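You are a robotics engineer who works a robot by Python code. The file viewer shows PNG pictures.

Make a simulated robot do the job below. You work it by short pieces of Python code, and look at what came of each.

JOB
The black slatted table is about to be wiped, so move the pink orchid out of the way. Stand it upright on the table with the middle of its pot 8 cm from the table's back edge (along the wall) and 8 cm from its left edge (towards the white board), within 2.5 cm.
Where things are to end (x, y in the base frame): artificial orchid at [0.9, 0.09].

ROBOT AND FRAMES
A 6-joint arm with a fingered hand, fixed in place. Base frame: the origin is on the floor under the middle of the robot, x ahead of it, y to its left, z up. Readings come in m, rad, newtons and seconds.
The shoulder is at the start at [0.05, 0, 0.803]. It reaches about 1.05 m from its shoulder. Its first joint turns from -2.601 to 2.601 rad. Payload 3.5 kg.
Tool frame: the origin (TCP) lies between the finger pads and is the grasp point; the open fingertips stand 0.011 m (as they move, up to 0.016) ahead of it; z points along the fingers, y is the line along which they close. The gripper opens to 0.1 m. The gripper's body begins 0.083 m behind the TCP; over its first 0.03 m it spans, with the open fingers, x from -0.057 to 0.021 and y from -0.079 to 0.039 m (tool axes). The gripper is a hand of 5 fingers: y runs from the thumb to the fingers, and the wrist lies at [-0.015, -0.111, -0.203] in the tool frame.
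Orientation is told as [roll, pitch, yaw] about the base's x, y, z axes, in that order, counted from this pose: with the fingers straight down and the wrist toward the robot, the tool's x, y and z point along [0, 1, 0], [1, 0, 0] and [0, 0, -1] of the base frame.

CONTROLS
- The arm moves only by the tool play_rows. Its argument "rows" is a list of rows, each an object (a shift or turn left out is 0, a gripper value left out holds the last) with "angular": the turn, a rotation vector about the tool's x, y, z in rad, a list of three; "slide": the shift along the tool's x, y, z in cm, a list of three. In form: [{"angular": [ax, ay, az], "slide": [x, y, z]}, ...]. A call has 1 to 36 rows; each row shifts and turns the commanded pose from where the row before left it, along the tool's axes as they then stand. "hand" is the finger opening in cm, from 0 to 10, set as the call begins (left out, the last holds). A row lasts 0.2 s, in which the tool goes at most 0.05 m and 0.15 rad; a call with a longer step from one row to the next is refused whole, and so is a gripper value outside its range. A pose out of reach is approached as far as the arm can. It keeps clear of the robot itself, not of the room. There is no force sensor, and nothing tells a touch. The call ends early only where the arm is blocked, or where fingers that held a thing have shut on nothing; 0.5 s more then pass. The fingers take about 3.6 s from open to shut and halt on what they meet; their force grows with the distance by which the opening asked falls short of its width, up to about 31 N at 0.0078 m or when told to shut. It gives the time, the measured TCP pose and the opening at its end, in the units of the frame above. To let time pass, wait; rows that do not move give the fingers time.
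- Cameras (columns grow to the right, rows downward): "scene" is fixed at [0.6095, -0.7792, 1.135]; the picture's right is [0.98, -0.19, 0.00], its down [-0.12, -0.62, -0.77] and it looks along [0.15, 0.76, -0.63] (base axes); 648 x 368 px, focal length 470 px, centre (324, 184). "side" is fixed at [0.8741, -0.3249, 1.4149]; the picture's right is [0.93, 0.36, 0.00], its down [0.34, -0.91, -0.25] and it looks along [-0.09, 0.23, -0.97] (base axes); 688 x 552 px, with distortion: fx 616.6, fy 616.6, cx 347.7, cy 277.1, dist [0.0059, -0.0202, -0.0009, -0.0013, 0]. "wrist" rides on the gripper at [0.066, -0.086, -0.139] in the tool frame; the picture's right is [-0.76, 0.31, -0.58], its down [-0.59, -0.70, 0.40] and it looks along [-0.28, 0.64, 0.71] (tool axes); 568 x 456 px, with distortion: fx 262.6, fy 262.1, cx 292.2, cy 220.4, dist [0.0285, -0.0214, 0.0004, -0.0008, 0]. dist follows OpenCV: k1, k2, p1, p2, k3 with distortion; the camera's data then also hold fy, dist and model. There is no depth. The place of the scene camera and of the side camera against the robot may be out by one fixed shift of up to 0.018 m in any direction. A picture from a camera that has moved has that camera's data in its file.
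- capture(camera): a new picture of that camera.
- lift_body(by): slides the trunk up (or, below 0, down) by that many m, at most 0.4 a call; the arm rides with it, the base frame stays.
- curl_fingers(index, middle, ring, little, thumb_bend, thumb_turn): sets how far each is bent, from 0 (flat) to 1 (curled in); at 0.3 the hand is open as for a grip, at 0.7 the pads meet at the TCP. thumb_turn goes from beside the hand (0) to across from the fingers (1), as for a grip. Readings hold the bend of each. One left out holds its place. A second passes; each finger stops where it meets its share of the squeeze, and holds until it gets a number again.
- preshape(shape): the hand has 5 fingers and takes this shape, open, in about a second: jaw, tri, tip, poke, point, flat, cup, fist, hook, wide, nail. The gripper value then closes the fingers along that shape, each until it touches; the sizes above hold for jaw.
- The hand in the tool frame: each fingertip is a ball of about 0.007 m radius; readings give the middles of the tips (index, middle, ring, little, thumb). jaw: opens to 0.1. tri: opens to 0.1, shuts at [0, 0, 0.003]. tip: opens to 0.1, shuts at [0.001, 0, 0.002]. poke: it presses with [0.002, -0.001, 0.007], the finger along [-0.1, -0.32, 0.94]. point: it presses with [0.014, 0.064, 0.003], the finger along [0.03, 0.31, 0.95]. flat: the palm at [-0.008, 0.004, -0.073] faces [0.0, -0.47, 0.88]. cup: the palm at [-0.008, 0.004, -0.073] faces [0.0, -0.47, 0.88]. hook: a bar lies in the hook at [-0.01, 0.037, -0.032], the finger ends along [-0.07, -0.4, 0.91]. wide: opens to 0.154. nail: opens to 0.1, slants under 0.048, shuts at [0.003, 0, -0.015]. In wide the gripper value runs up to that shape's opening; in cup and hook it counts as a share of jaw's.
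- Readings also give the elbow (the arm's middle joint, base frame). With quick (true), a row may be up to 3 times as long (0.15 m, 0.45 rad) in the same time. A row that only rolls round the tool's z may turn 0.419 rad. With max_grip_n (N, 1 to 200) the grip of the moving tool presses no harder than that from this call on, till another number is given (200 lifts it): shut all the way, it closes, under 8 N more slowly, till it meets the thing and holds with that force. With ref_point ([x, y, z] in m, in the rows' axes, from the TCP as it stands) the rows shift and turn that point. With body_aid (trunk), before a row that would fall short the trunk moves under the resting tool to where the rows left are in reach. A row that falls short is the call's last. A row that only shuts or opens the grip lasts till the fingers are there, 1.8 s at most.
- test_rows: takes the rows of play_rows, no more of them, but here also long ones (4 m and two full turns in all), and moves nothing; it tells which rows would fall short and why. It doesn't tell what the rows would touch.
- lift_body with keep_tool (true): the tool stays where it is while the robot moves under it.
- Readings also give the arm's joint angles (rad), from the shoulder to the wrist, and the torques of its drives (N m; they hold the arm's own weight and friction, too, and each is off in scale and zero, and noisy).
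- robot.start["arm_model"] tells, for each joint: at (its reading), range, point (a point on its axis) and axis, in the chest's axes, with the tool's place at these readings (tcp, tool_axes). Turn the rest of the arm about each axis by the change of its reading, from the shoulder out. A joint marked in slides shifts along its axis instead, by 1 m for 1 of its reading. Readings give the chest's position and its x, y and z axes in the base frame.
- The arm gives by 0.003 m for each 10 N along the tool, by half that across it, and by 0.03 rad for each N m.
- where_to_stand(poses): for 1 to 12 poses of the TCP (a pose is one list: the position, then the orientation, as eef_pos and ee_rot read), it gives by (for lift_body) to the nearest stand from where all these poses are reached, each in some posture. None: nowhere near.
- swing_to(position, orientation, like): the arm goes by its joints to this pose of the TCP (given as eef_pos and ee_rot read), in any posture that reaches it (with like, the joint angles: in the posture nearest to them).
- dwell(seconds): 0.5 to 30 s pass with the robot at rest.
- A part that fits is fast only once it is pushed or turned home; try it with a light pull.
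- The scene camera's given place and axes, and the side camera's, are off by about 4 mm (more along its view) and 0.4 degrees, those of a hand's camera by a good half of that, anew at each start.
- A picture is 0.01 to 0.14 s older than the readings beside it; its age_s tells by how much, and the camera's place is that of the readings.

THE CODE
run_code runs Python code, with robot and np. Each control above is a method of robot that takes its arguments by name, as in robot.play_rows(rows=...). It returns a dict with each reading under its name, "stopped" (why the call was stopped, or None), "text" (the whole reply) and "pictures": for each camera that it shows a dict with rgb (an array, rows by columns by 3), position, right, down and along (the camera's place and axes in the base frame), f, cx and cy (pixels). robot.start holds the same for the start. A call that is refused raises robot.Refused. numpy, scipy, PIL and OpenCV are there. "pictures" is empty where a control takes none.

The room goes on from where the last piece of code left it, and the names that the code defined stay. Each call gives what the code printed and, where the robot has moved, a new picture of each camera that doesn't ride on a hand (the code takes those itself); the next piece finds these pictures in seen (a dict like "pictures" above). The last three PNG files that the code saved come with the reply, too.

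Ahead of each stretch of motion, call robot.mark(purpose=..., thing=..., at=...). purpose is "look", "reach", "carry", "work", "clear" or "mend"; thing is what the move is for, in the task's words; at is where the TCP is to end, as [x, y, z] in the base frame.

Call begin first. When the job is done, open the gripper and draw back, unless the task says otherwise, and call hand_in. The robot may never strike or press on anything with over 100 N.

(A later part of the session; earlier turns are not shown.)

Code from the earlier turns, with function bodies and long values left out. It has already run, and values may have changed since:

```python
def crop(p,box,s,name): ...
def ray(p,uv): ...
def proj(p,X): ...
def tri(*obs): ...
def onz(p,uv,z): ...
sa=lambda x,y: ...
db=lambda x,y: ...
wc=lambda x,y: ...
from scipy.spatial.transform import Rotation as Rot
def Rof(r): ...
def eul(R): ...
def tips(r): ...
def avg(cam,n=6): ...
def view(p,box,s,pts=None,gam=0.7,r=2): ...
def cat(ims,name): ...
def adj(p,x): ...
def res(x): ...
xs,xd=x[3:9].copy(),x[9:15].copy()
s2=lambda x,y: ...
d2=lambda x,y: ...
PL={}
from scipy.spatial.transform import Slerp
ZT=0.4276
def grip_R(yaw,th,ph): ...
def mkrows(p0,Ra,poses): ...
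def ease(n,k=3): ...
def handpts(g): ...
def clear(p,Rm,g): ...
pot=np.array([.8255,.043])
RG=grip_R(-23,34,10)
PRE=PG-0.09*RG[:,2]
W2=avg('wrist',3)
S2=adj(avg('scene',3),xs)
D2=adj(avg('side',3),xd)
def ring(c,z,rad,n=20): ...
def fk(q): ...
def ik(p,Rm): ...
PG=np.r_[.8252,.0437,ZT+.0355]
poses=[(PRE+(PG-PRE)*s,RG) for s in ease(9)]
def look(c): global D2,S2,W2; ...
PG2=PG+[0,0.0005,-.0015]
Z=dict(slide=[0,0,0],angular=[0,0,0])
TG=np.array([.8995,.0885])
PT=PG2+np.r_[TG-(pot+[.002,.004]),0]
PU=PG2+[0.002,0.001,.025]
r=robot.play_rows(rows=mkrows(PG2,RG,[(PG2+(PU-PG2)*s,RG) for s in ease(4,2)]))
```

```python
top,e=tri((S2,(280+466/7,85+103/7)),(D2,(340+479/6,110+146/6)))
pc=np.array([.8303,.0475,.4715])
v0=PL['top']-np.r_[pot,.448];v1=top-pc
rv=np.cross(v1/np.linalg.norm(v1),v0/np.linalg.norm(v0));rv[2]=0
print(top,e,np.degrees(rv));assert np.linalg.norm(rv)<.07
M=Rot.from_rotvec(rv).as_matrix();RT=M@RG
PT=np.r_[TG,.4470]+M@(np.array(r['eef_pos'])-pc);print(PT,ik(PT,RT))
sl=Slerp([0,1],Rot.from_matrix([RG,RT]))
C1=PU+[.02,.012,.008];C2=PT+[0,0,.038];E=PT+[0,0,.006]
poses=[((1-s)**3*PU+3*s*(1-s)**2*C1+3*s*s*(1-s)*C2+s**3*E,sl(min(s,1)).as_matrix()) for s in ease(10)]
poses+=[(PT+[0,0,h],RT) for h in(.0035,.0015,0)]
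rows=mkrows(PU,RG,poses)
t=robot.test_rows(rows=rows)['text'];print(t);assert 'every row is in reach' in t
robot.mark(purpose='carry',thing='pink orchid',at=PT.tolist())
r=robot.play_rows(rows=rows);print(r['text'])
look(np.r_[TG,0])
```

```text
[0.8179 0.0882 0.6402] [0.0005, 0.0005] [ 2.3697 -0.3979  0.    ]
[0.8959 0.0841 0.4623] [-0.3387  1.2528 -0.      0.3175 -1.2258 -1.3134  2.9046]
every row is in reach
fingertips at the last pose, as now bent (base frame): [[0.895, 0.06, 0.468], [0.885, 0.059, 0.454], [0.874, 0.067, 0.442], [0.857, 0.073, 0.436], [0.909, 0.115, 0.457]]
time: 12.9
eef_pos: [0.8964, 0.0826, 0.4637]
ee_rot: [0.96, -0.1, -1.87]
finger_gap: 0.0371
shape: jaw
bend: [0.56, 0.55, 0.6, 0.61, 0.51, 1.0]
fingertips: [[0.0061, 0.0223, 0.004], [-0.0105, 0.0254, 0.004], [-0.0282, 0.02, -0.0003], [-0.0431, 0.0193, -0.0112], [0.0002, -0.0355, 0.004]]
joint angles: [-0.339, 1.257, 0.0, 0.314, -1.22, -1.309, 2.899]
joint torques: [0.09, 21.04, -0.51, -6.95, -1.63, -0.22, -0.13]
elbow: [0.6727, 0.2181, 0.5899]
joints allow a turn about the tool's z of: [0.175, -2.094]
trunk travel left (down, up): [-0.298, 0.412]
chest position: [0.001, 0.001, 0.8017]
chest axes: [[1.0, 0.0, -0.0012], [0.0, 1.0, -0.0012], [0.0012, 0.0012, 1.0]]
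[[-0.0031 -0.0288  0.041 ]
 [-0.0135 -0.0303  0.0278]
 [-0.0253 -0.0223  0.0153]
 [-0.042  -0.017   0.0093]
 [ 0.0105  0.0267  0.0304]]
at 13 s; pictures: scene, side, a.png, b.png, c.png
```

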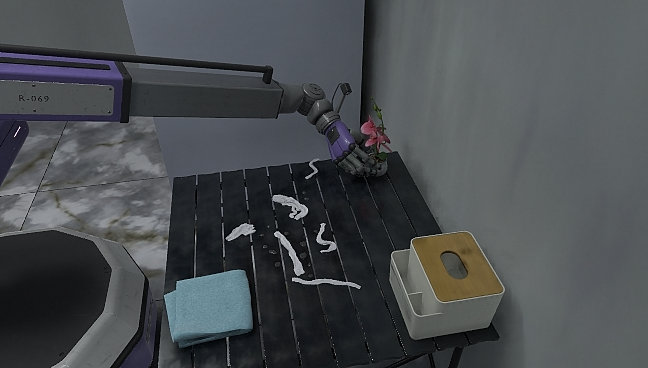

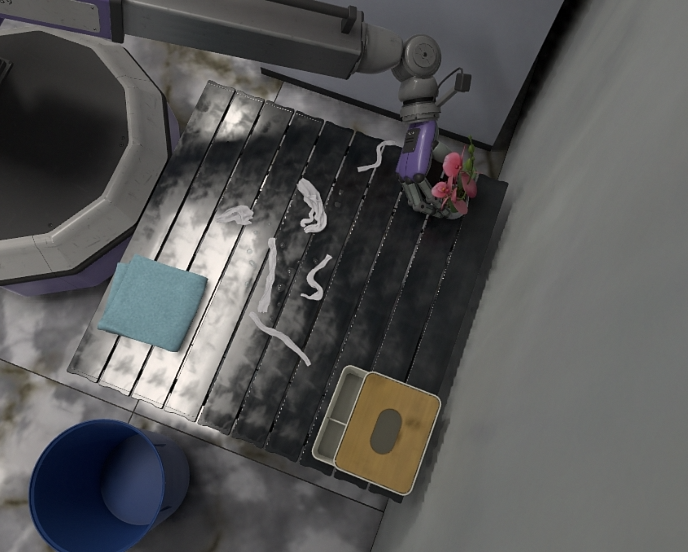

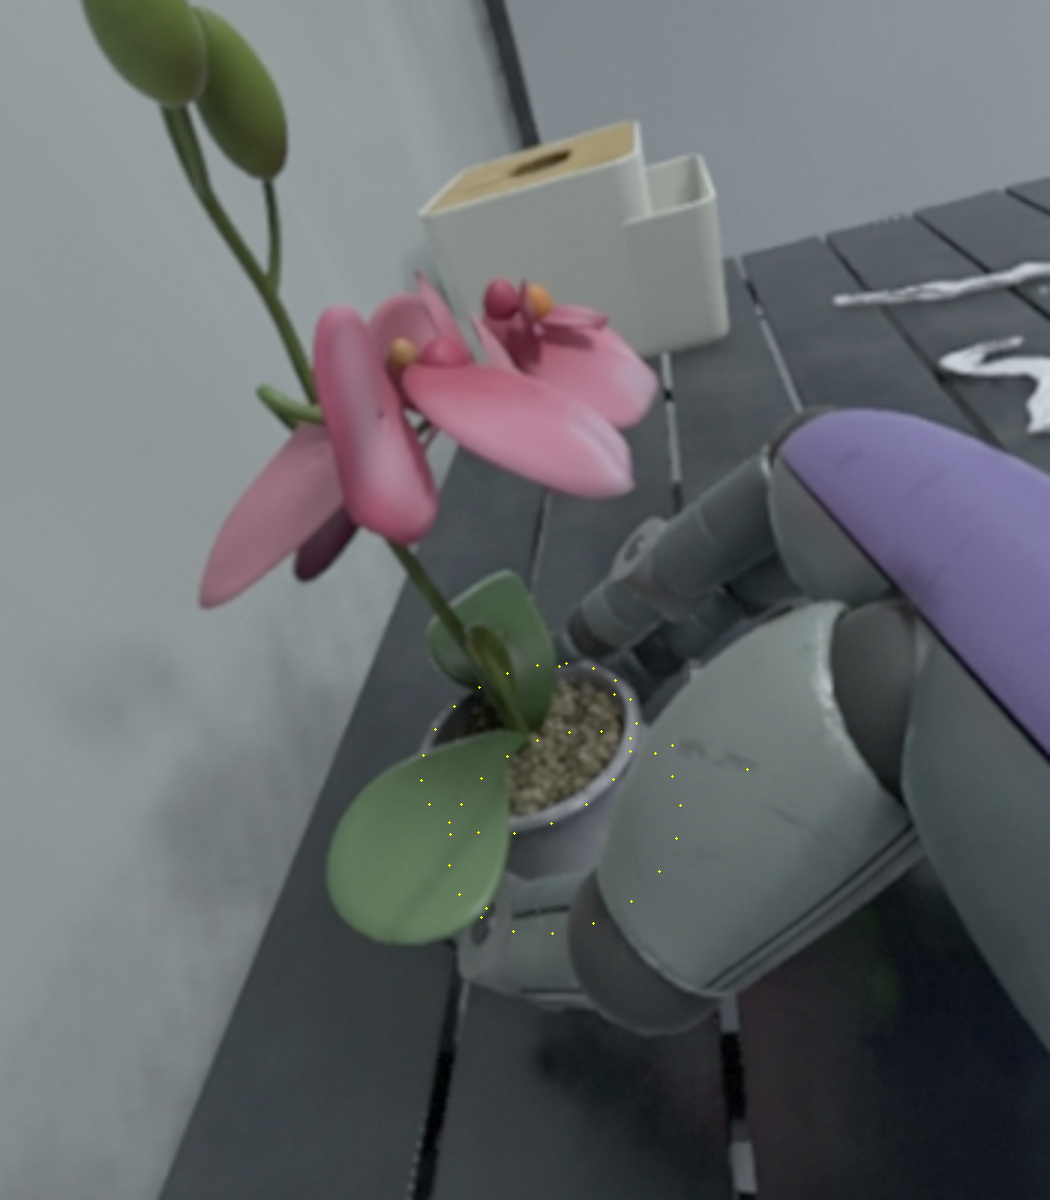

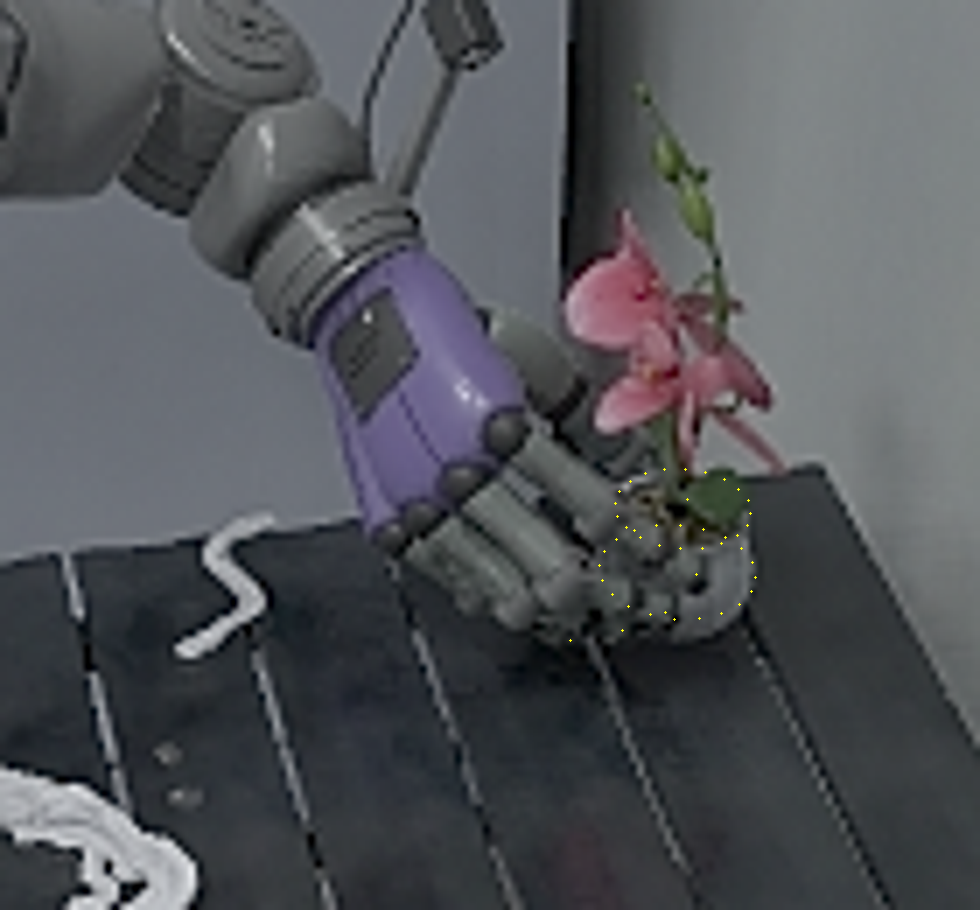

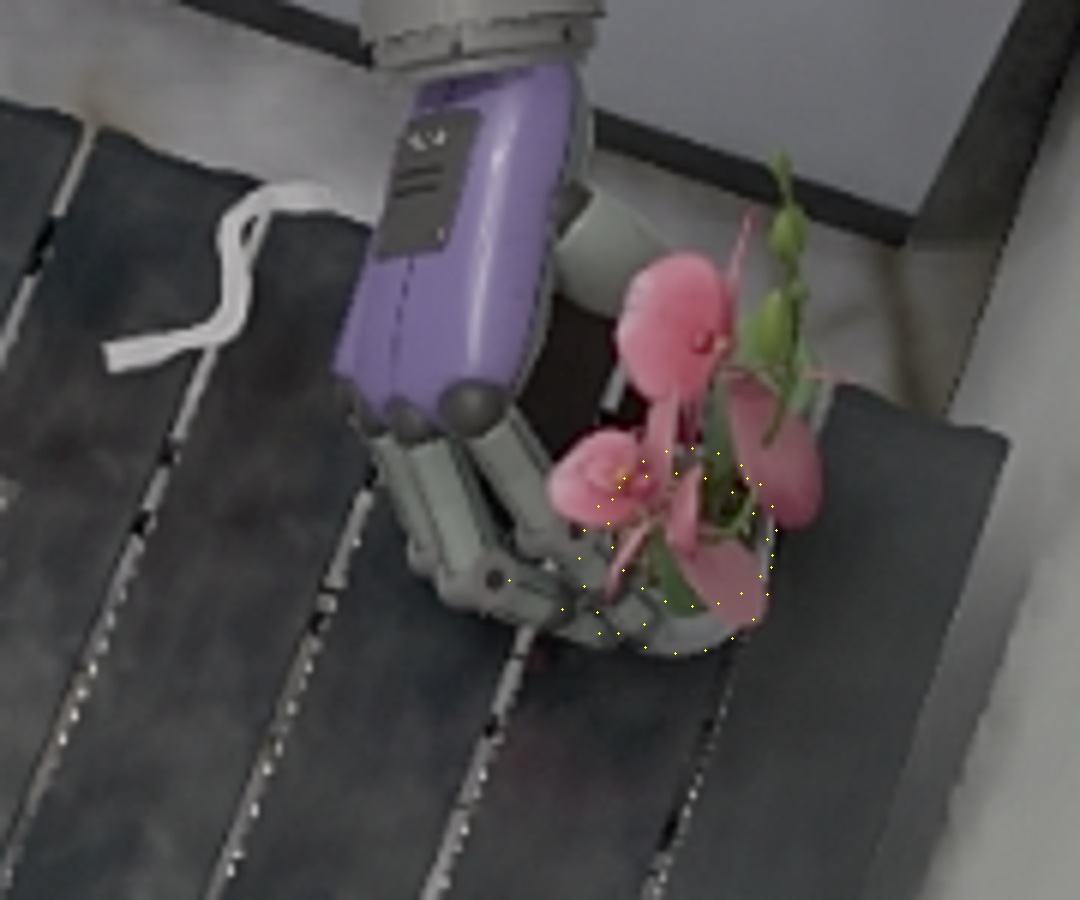

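```python
PT2=PT+[0,0,-.0015]
r=robot.play_rows(rows=mkrows(PT,RT,[(PT2,RT)]));print(r['eef_pos'],r['joint torques'],r['stopped'])
PE=PT2-.14*RT[:,2]+[0,0,.015]
robot.mark(purpose='clear',thing='pink orchid',at=PE.tolist())
r=robot.play_rows(rows=[Z]*7,hand=8.6);print(r['text'])
look(np.r_[TG,0])
```

```text
[0.8959, 0.0832, 0.4624] [0.4, 19.23, -0.38, -5.93, -1.29, -0.18, -0.07] None
time: 16.1
eef_pos: [0.8965, 0.0834, 0.4613]
ee_rot: [0.96, -0.1, -1.87]
finger_gap: 0.0867
shape: jaw
bend: [0.36, 0.36, 0.36, 0.36, 0.35, 0.98]
fingertips: [[0.0058, 0.0494, 0.0015], [-0.0106, 0.0505, 0.0036], [-0.0272, 0.0494, -0.0002], [-0.0431, 0.0488, -0.0178], [-0.0004, -0.0514, 0.0031]]
joint angles: [-0.337, 1.255, 0.0, 0.316, -1.22, -1.309, 2.901]
joint torques: [-0.11, 20.28, -0.44, -6.68, -1.33, -0.31, -0.11]
elbow: [0.6721, 0.2191, 0.5883]
joints allow a turn about the tool's z of: [0.175, -2.094]
trunk travel left (down, up): [-0.298, 0.412]
chest position: [0.0009, 0.001, 0.8017]
chest axes: [[1.0, 0.0, -0.0011], [0.0, 1.0, -0.0012], [0.0011, 0.0012, 1.0]]
[[-0.013  -0.053   0.0425]
 [-0.0211 -0.0532  0.028 ]
 [-0.0332 -0.0495  0.0166]
 [-0.0556 -0.0423  0.0136]
 [ 0.0142  0.0429  0.0265]]
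at 16 s; pictures: scene, side, a.png, b.png, c.png
```

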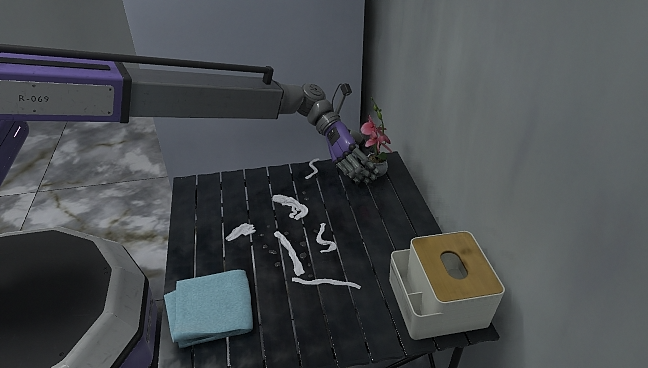

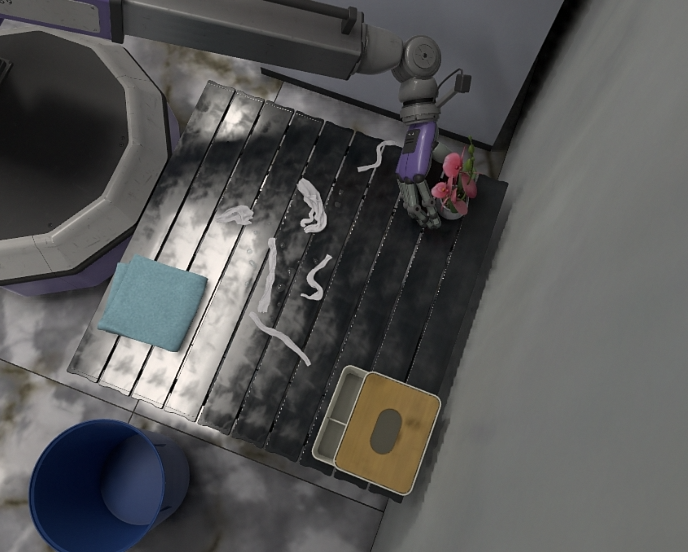

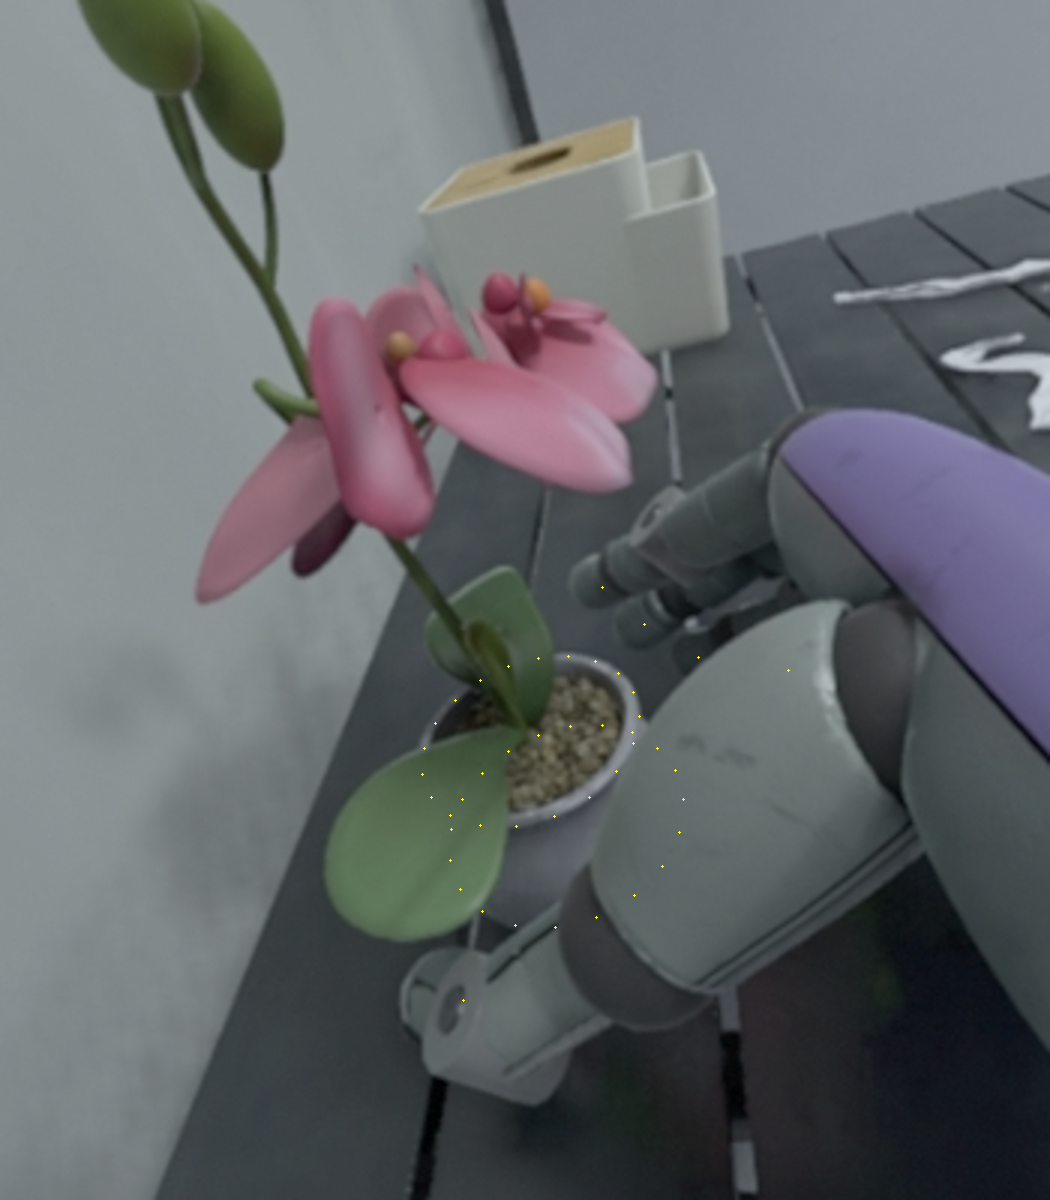

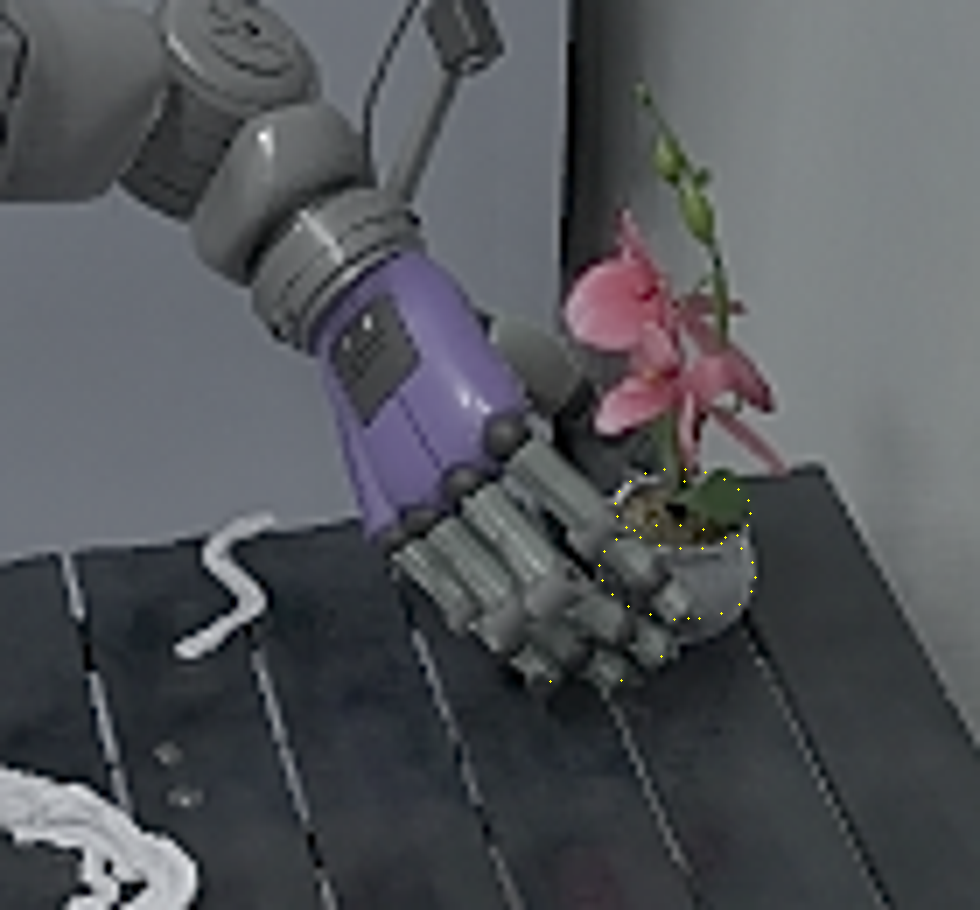

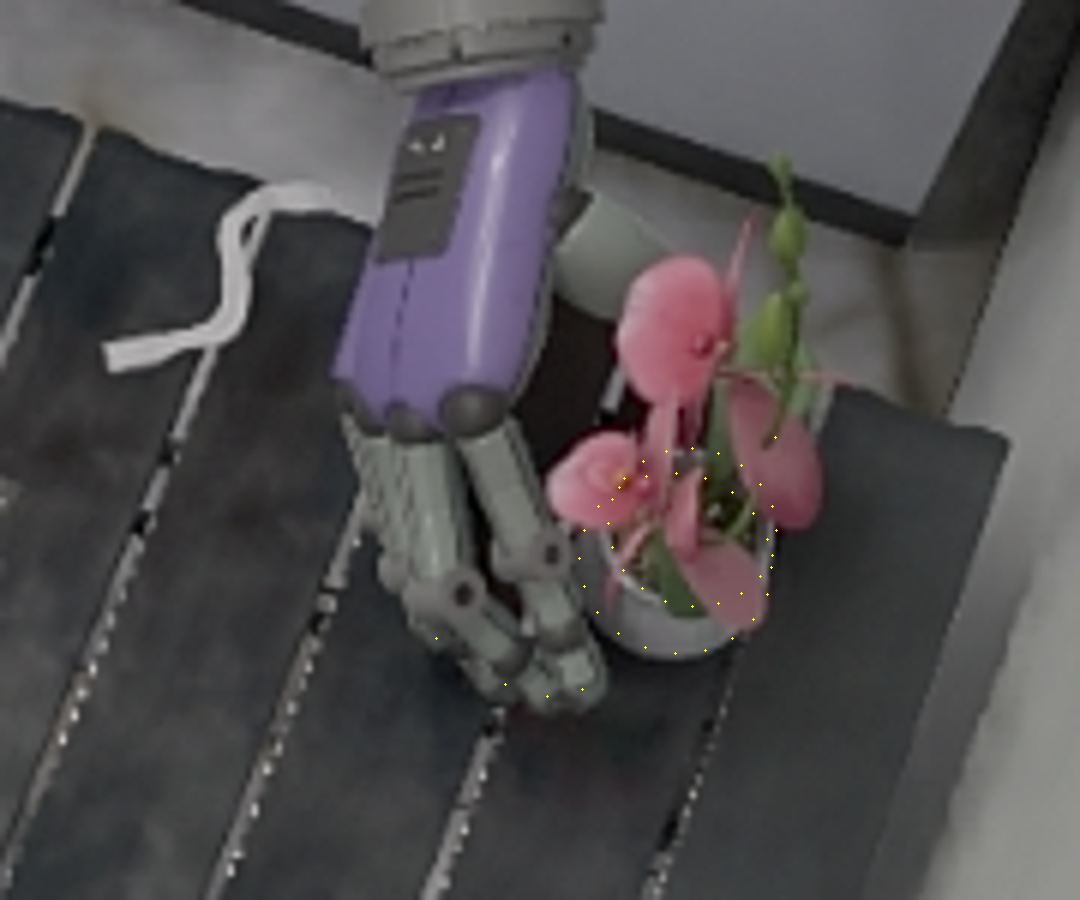

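```python
PE=PT2-.17*RT[:,2]+[0,0,.015]
robot.mark(purpose='clear',thing='pink orchid',at=PE.tolist())
poses=[(PT2-.17*s*RT[:,2]+np.array([0,0,.015])*s**3,RT) for s in ease(11,4)]
r=robot.play_rows(rows=mkrows(PT2,RT,poses),hand=10);print(r['text'])
look(np.r_[TG,0])
print('top bud shift',tri((S2,(280+642/7,85+93/7)),(D2,(340+781/6,110+170/6)))[0]-PL['top'],'wanted',TG-pot)
```

```text
time: 18.7
eef_pos: [0.7652, 0.1326, 0.573]
ee_rot: [0.96, -0.1, -1.869]
finger_gap: 0.0999
shape: jaw
bend: [0.3, 0.3, 0.29, 0.31, 0.27, 0.98]
fingertips: [[0.0059, 0.0554, 0.0002], [-0.0115, 0.0557, 0.0037], [-0.0273, 0.0578, 0.0005], [-0.043, 0.0528, -0.0214], [0.0009, -0.0583, 0.0027]]
joint angles: [-0.476, 1.367, 0.0, 0.188, -1.173, -1.473, 2.845]
joint torques: [0.41, 17.66, -0.49, -3.5, -1.49, -0.26, -0.1]
elbow: [0.5459, 0.2538, 0.6878]
joints allow a turn about the tool's z of: [0.175, -2.443]
trunk travel left (down, up): [-0.298, 0.412]
chest position: [0.0006, 0.0011, 0.8017]
chest axes: [[1.0, 0.0, -0.0008], [0.0, 1.0, -0.0013], [0.0008, 0.0013, 1.0]]
[[-0.147  -0.0092  0.1556]
 [-0.1543 -0.0089  0.1395]
 [-0.1664 -0.0086  0.1286]
 [-0.1907  0.0041  0.1278]
 [-0.1147  0.0987  0.1388]]
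top bud shift [0.0731 0.0433 0.0013] wanted [0.074  0.0455]
at 19 s; pictures: scene, side, a.png, b.png, c.png
```

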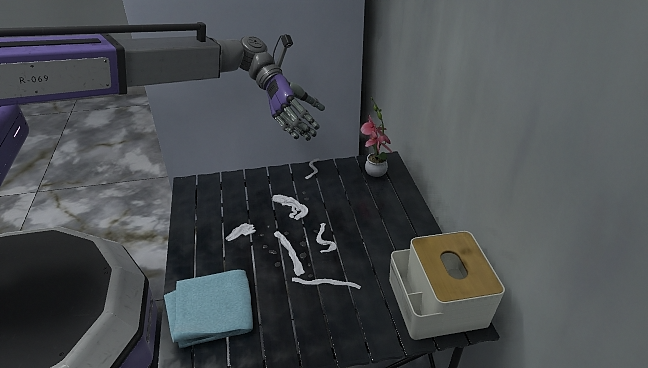

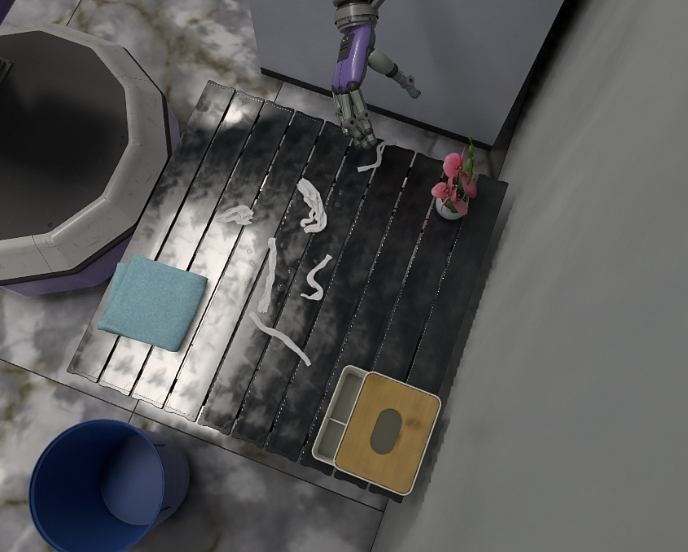

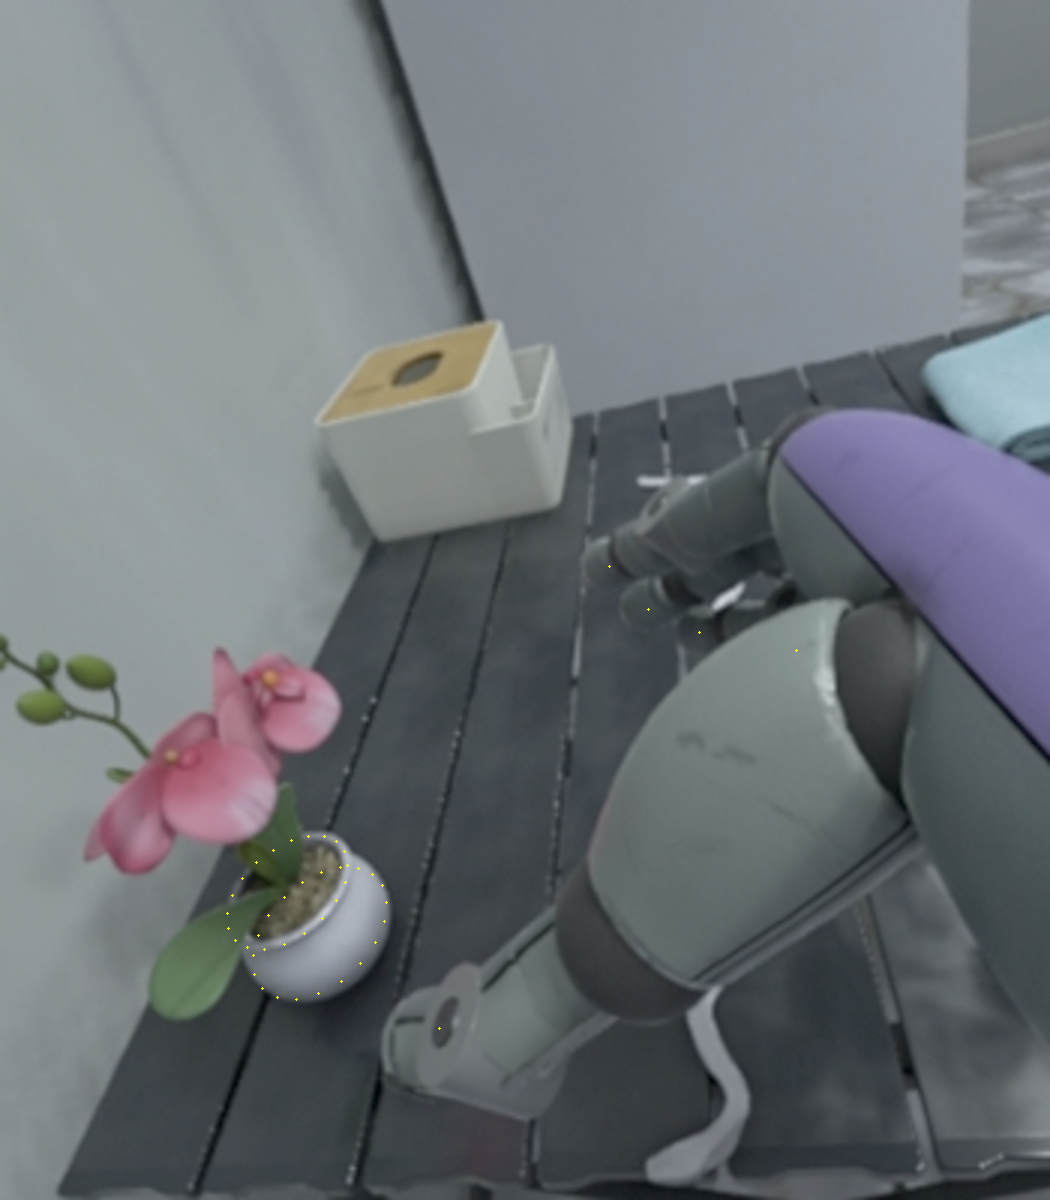

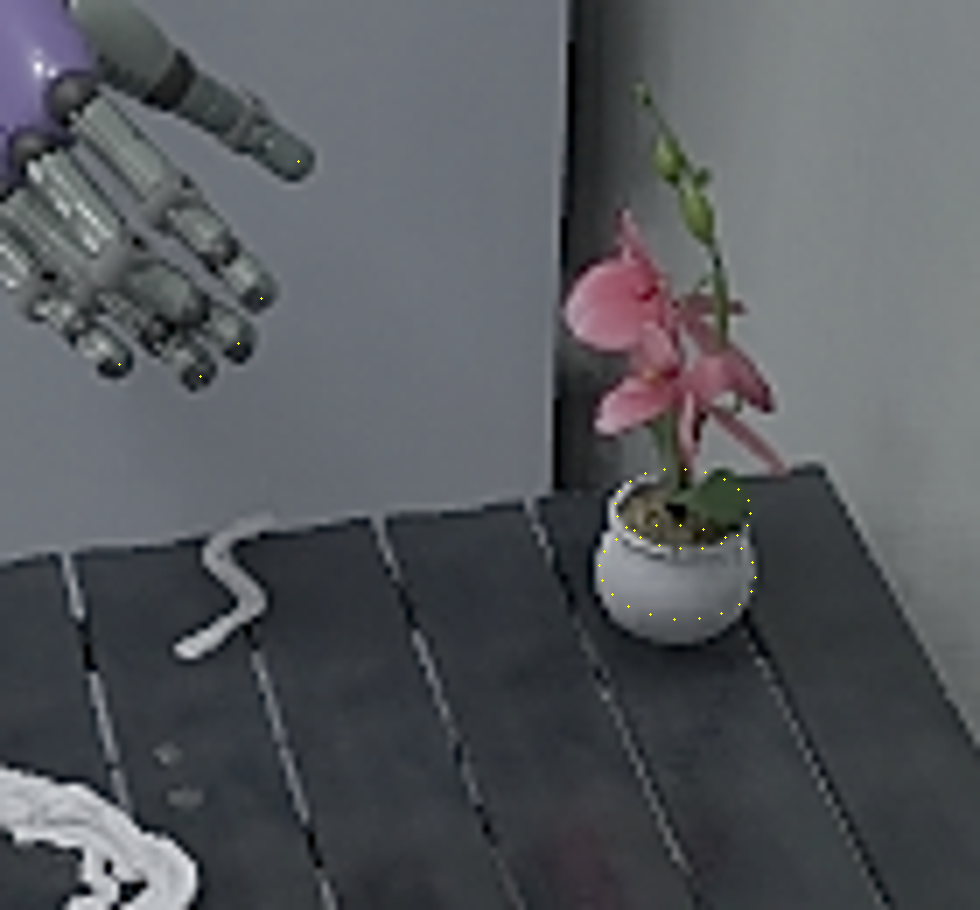

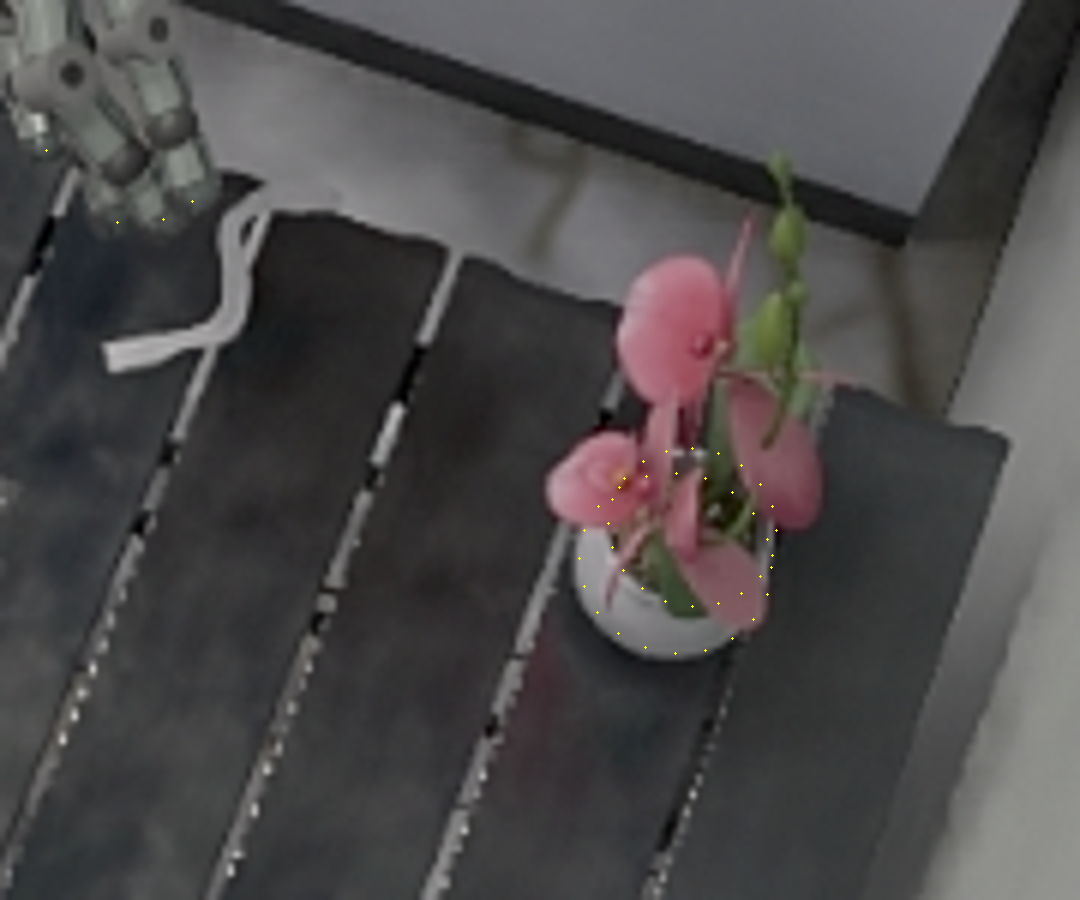

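Request:
hand_in()

```text
Handed in.
```

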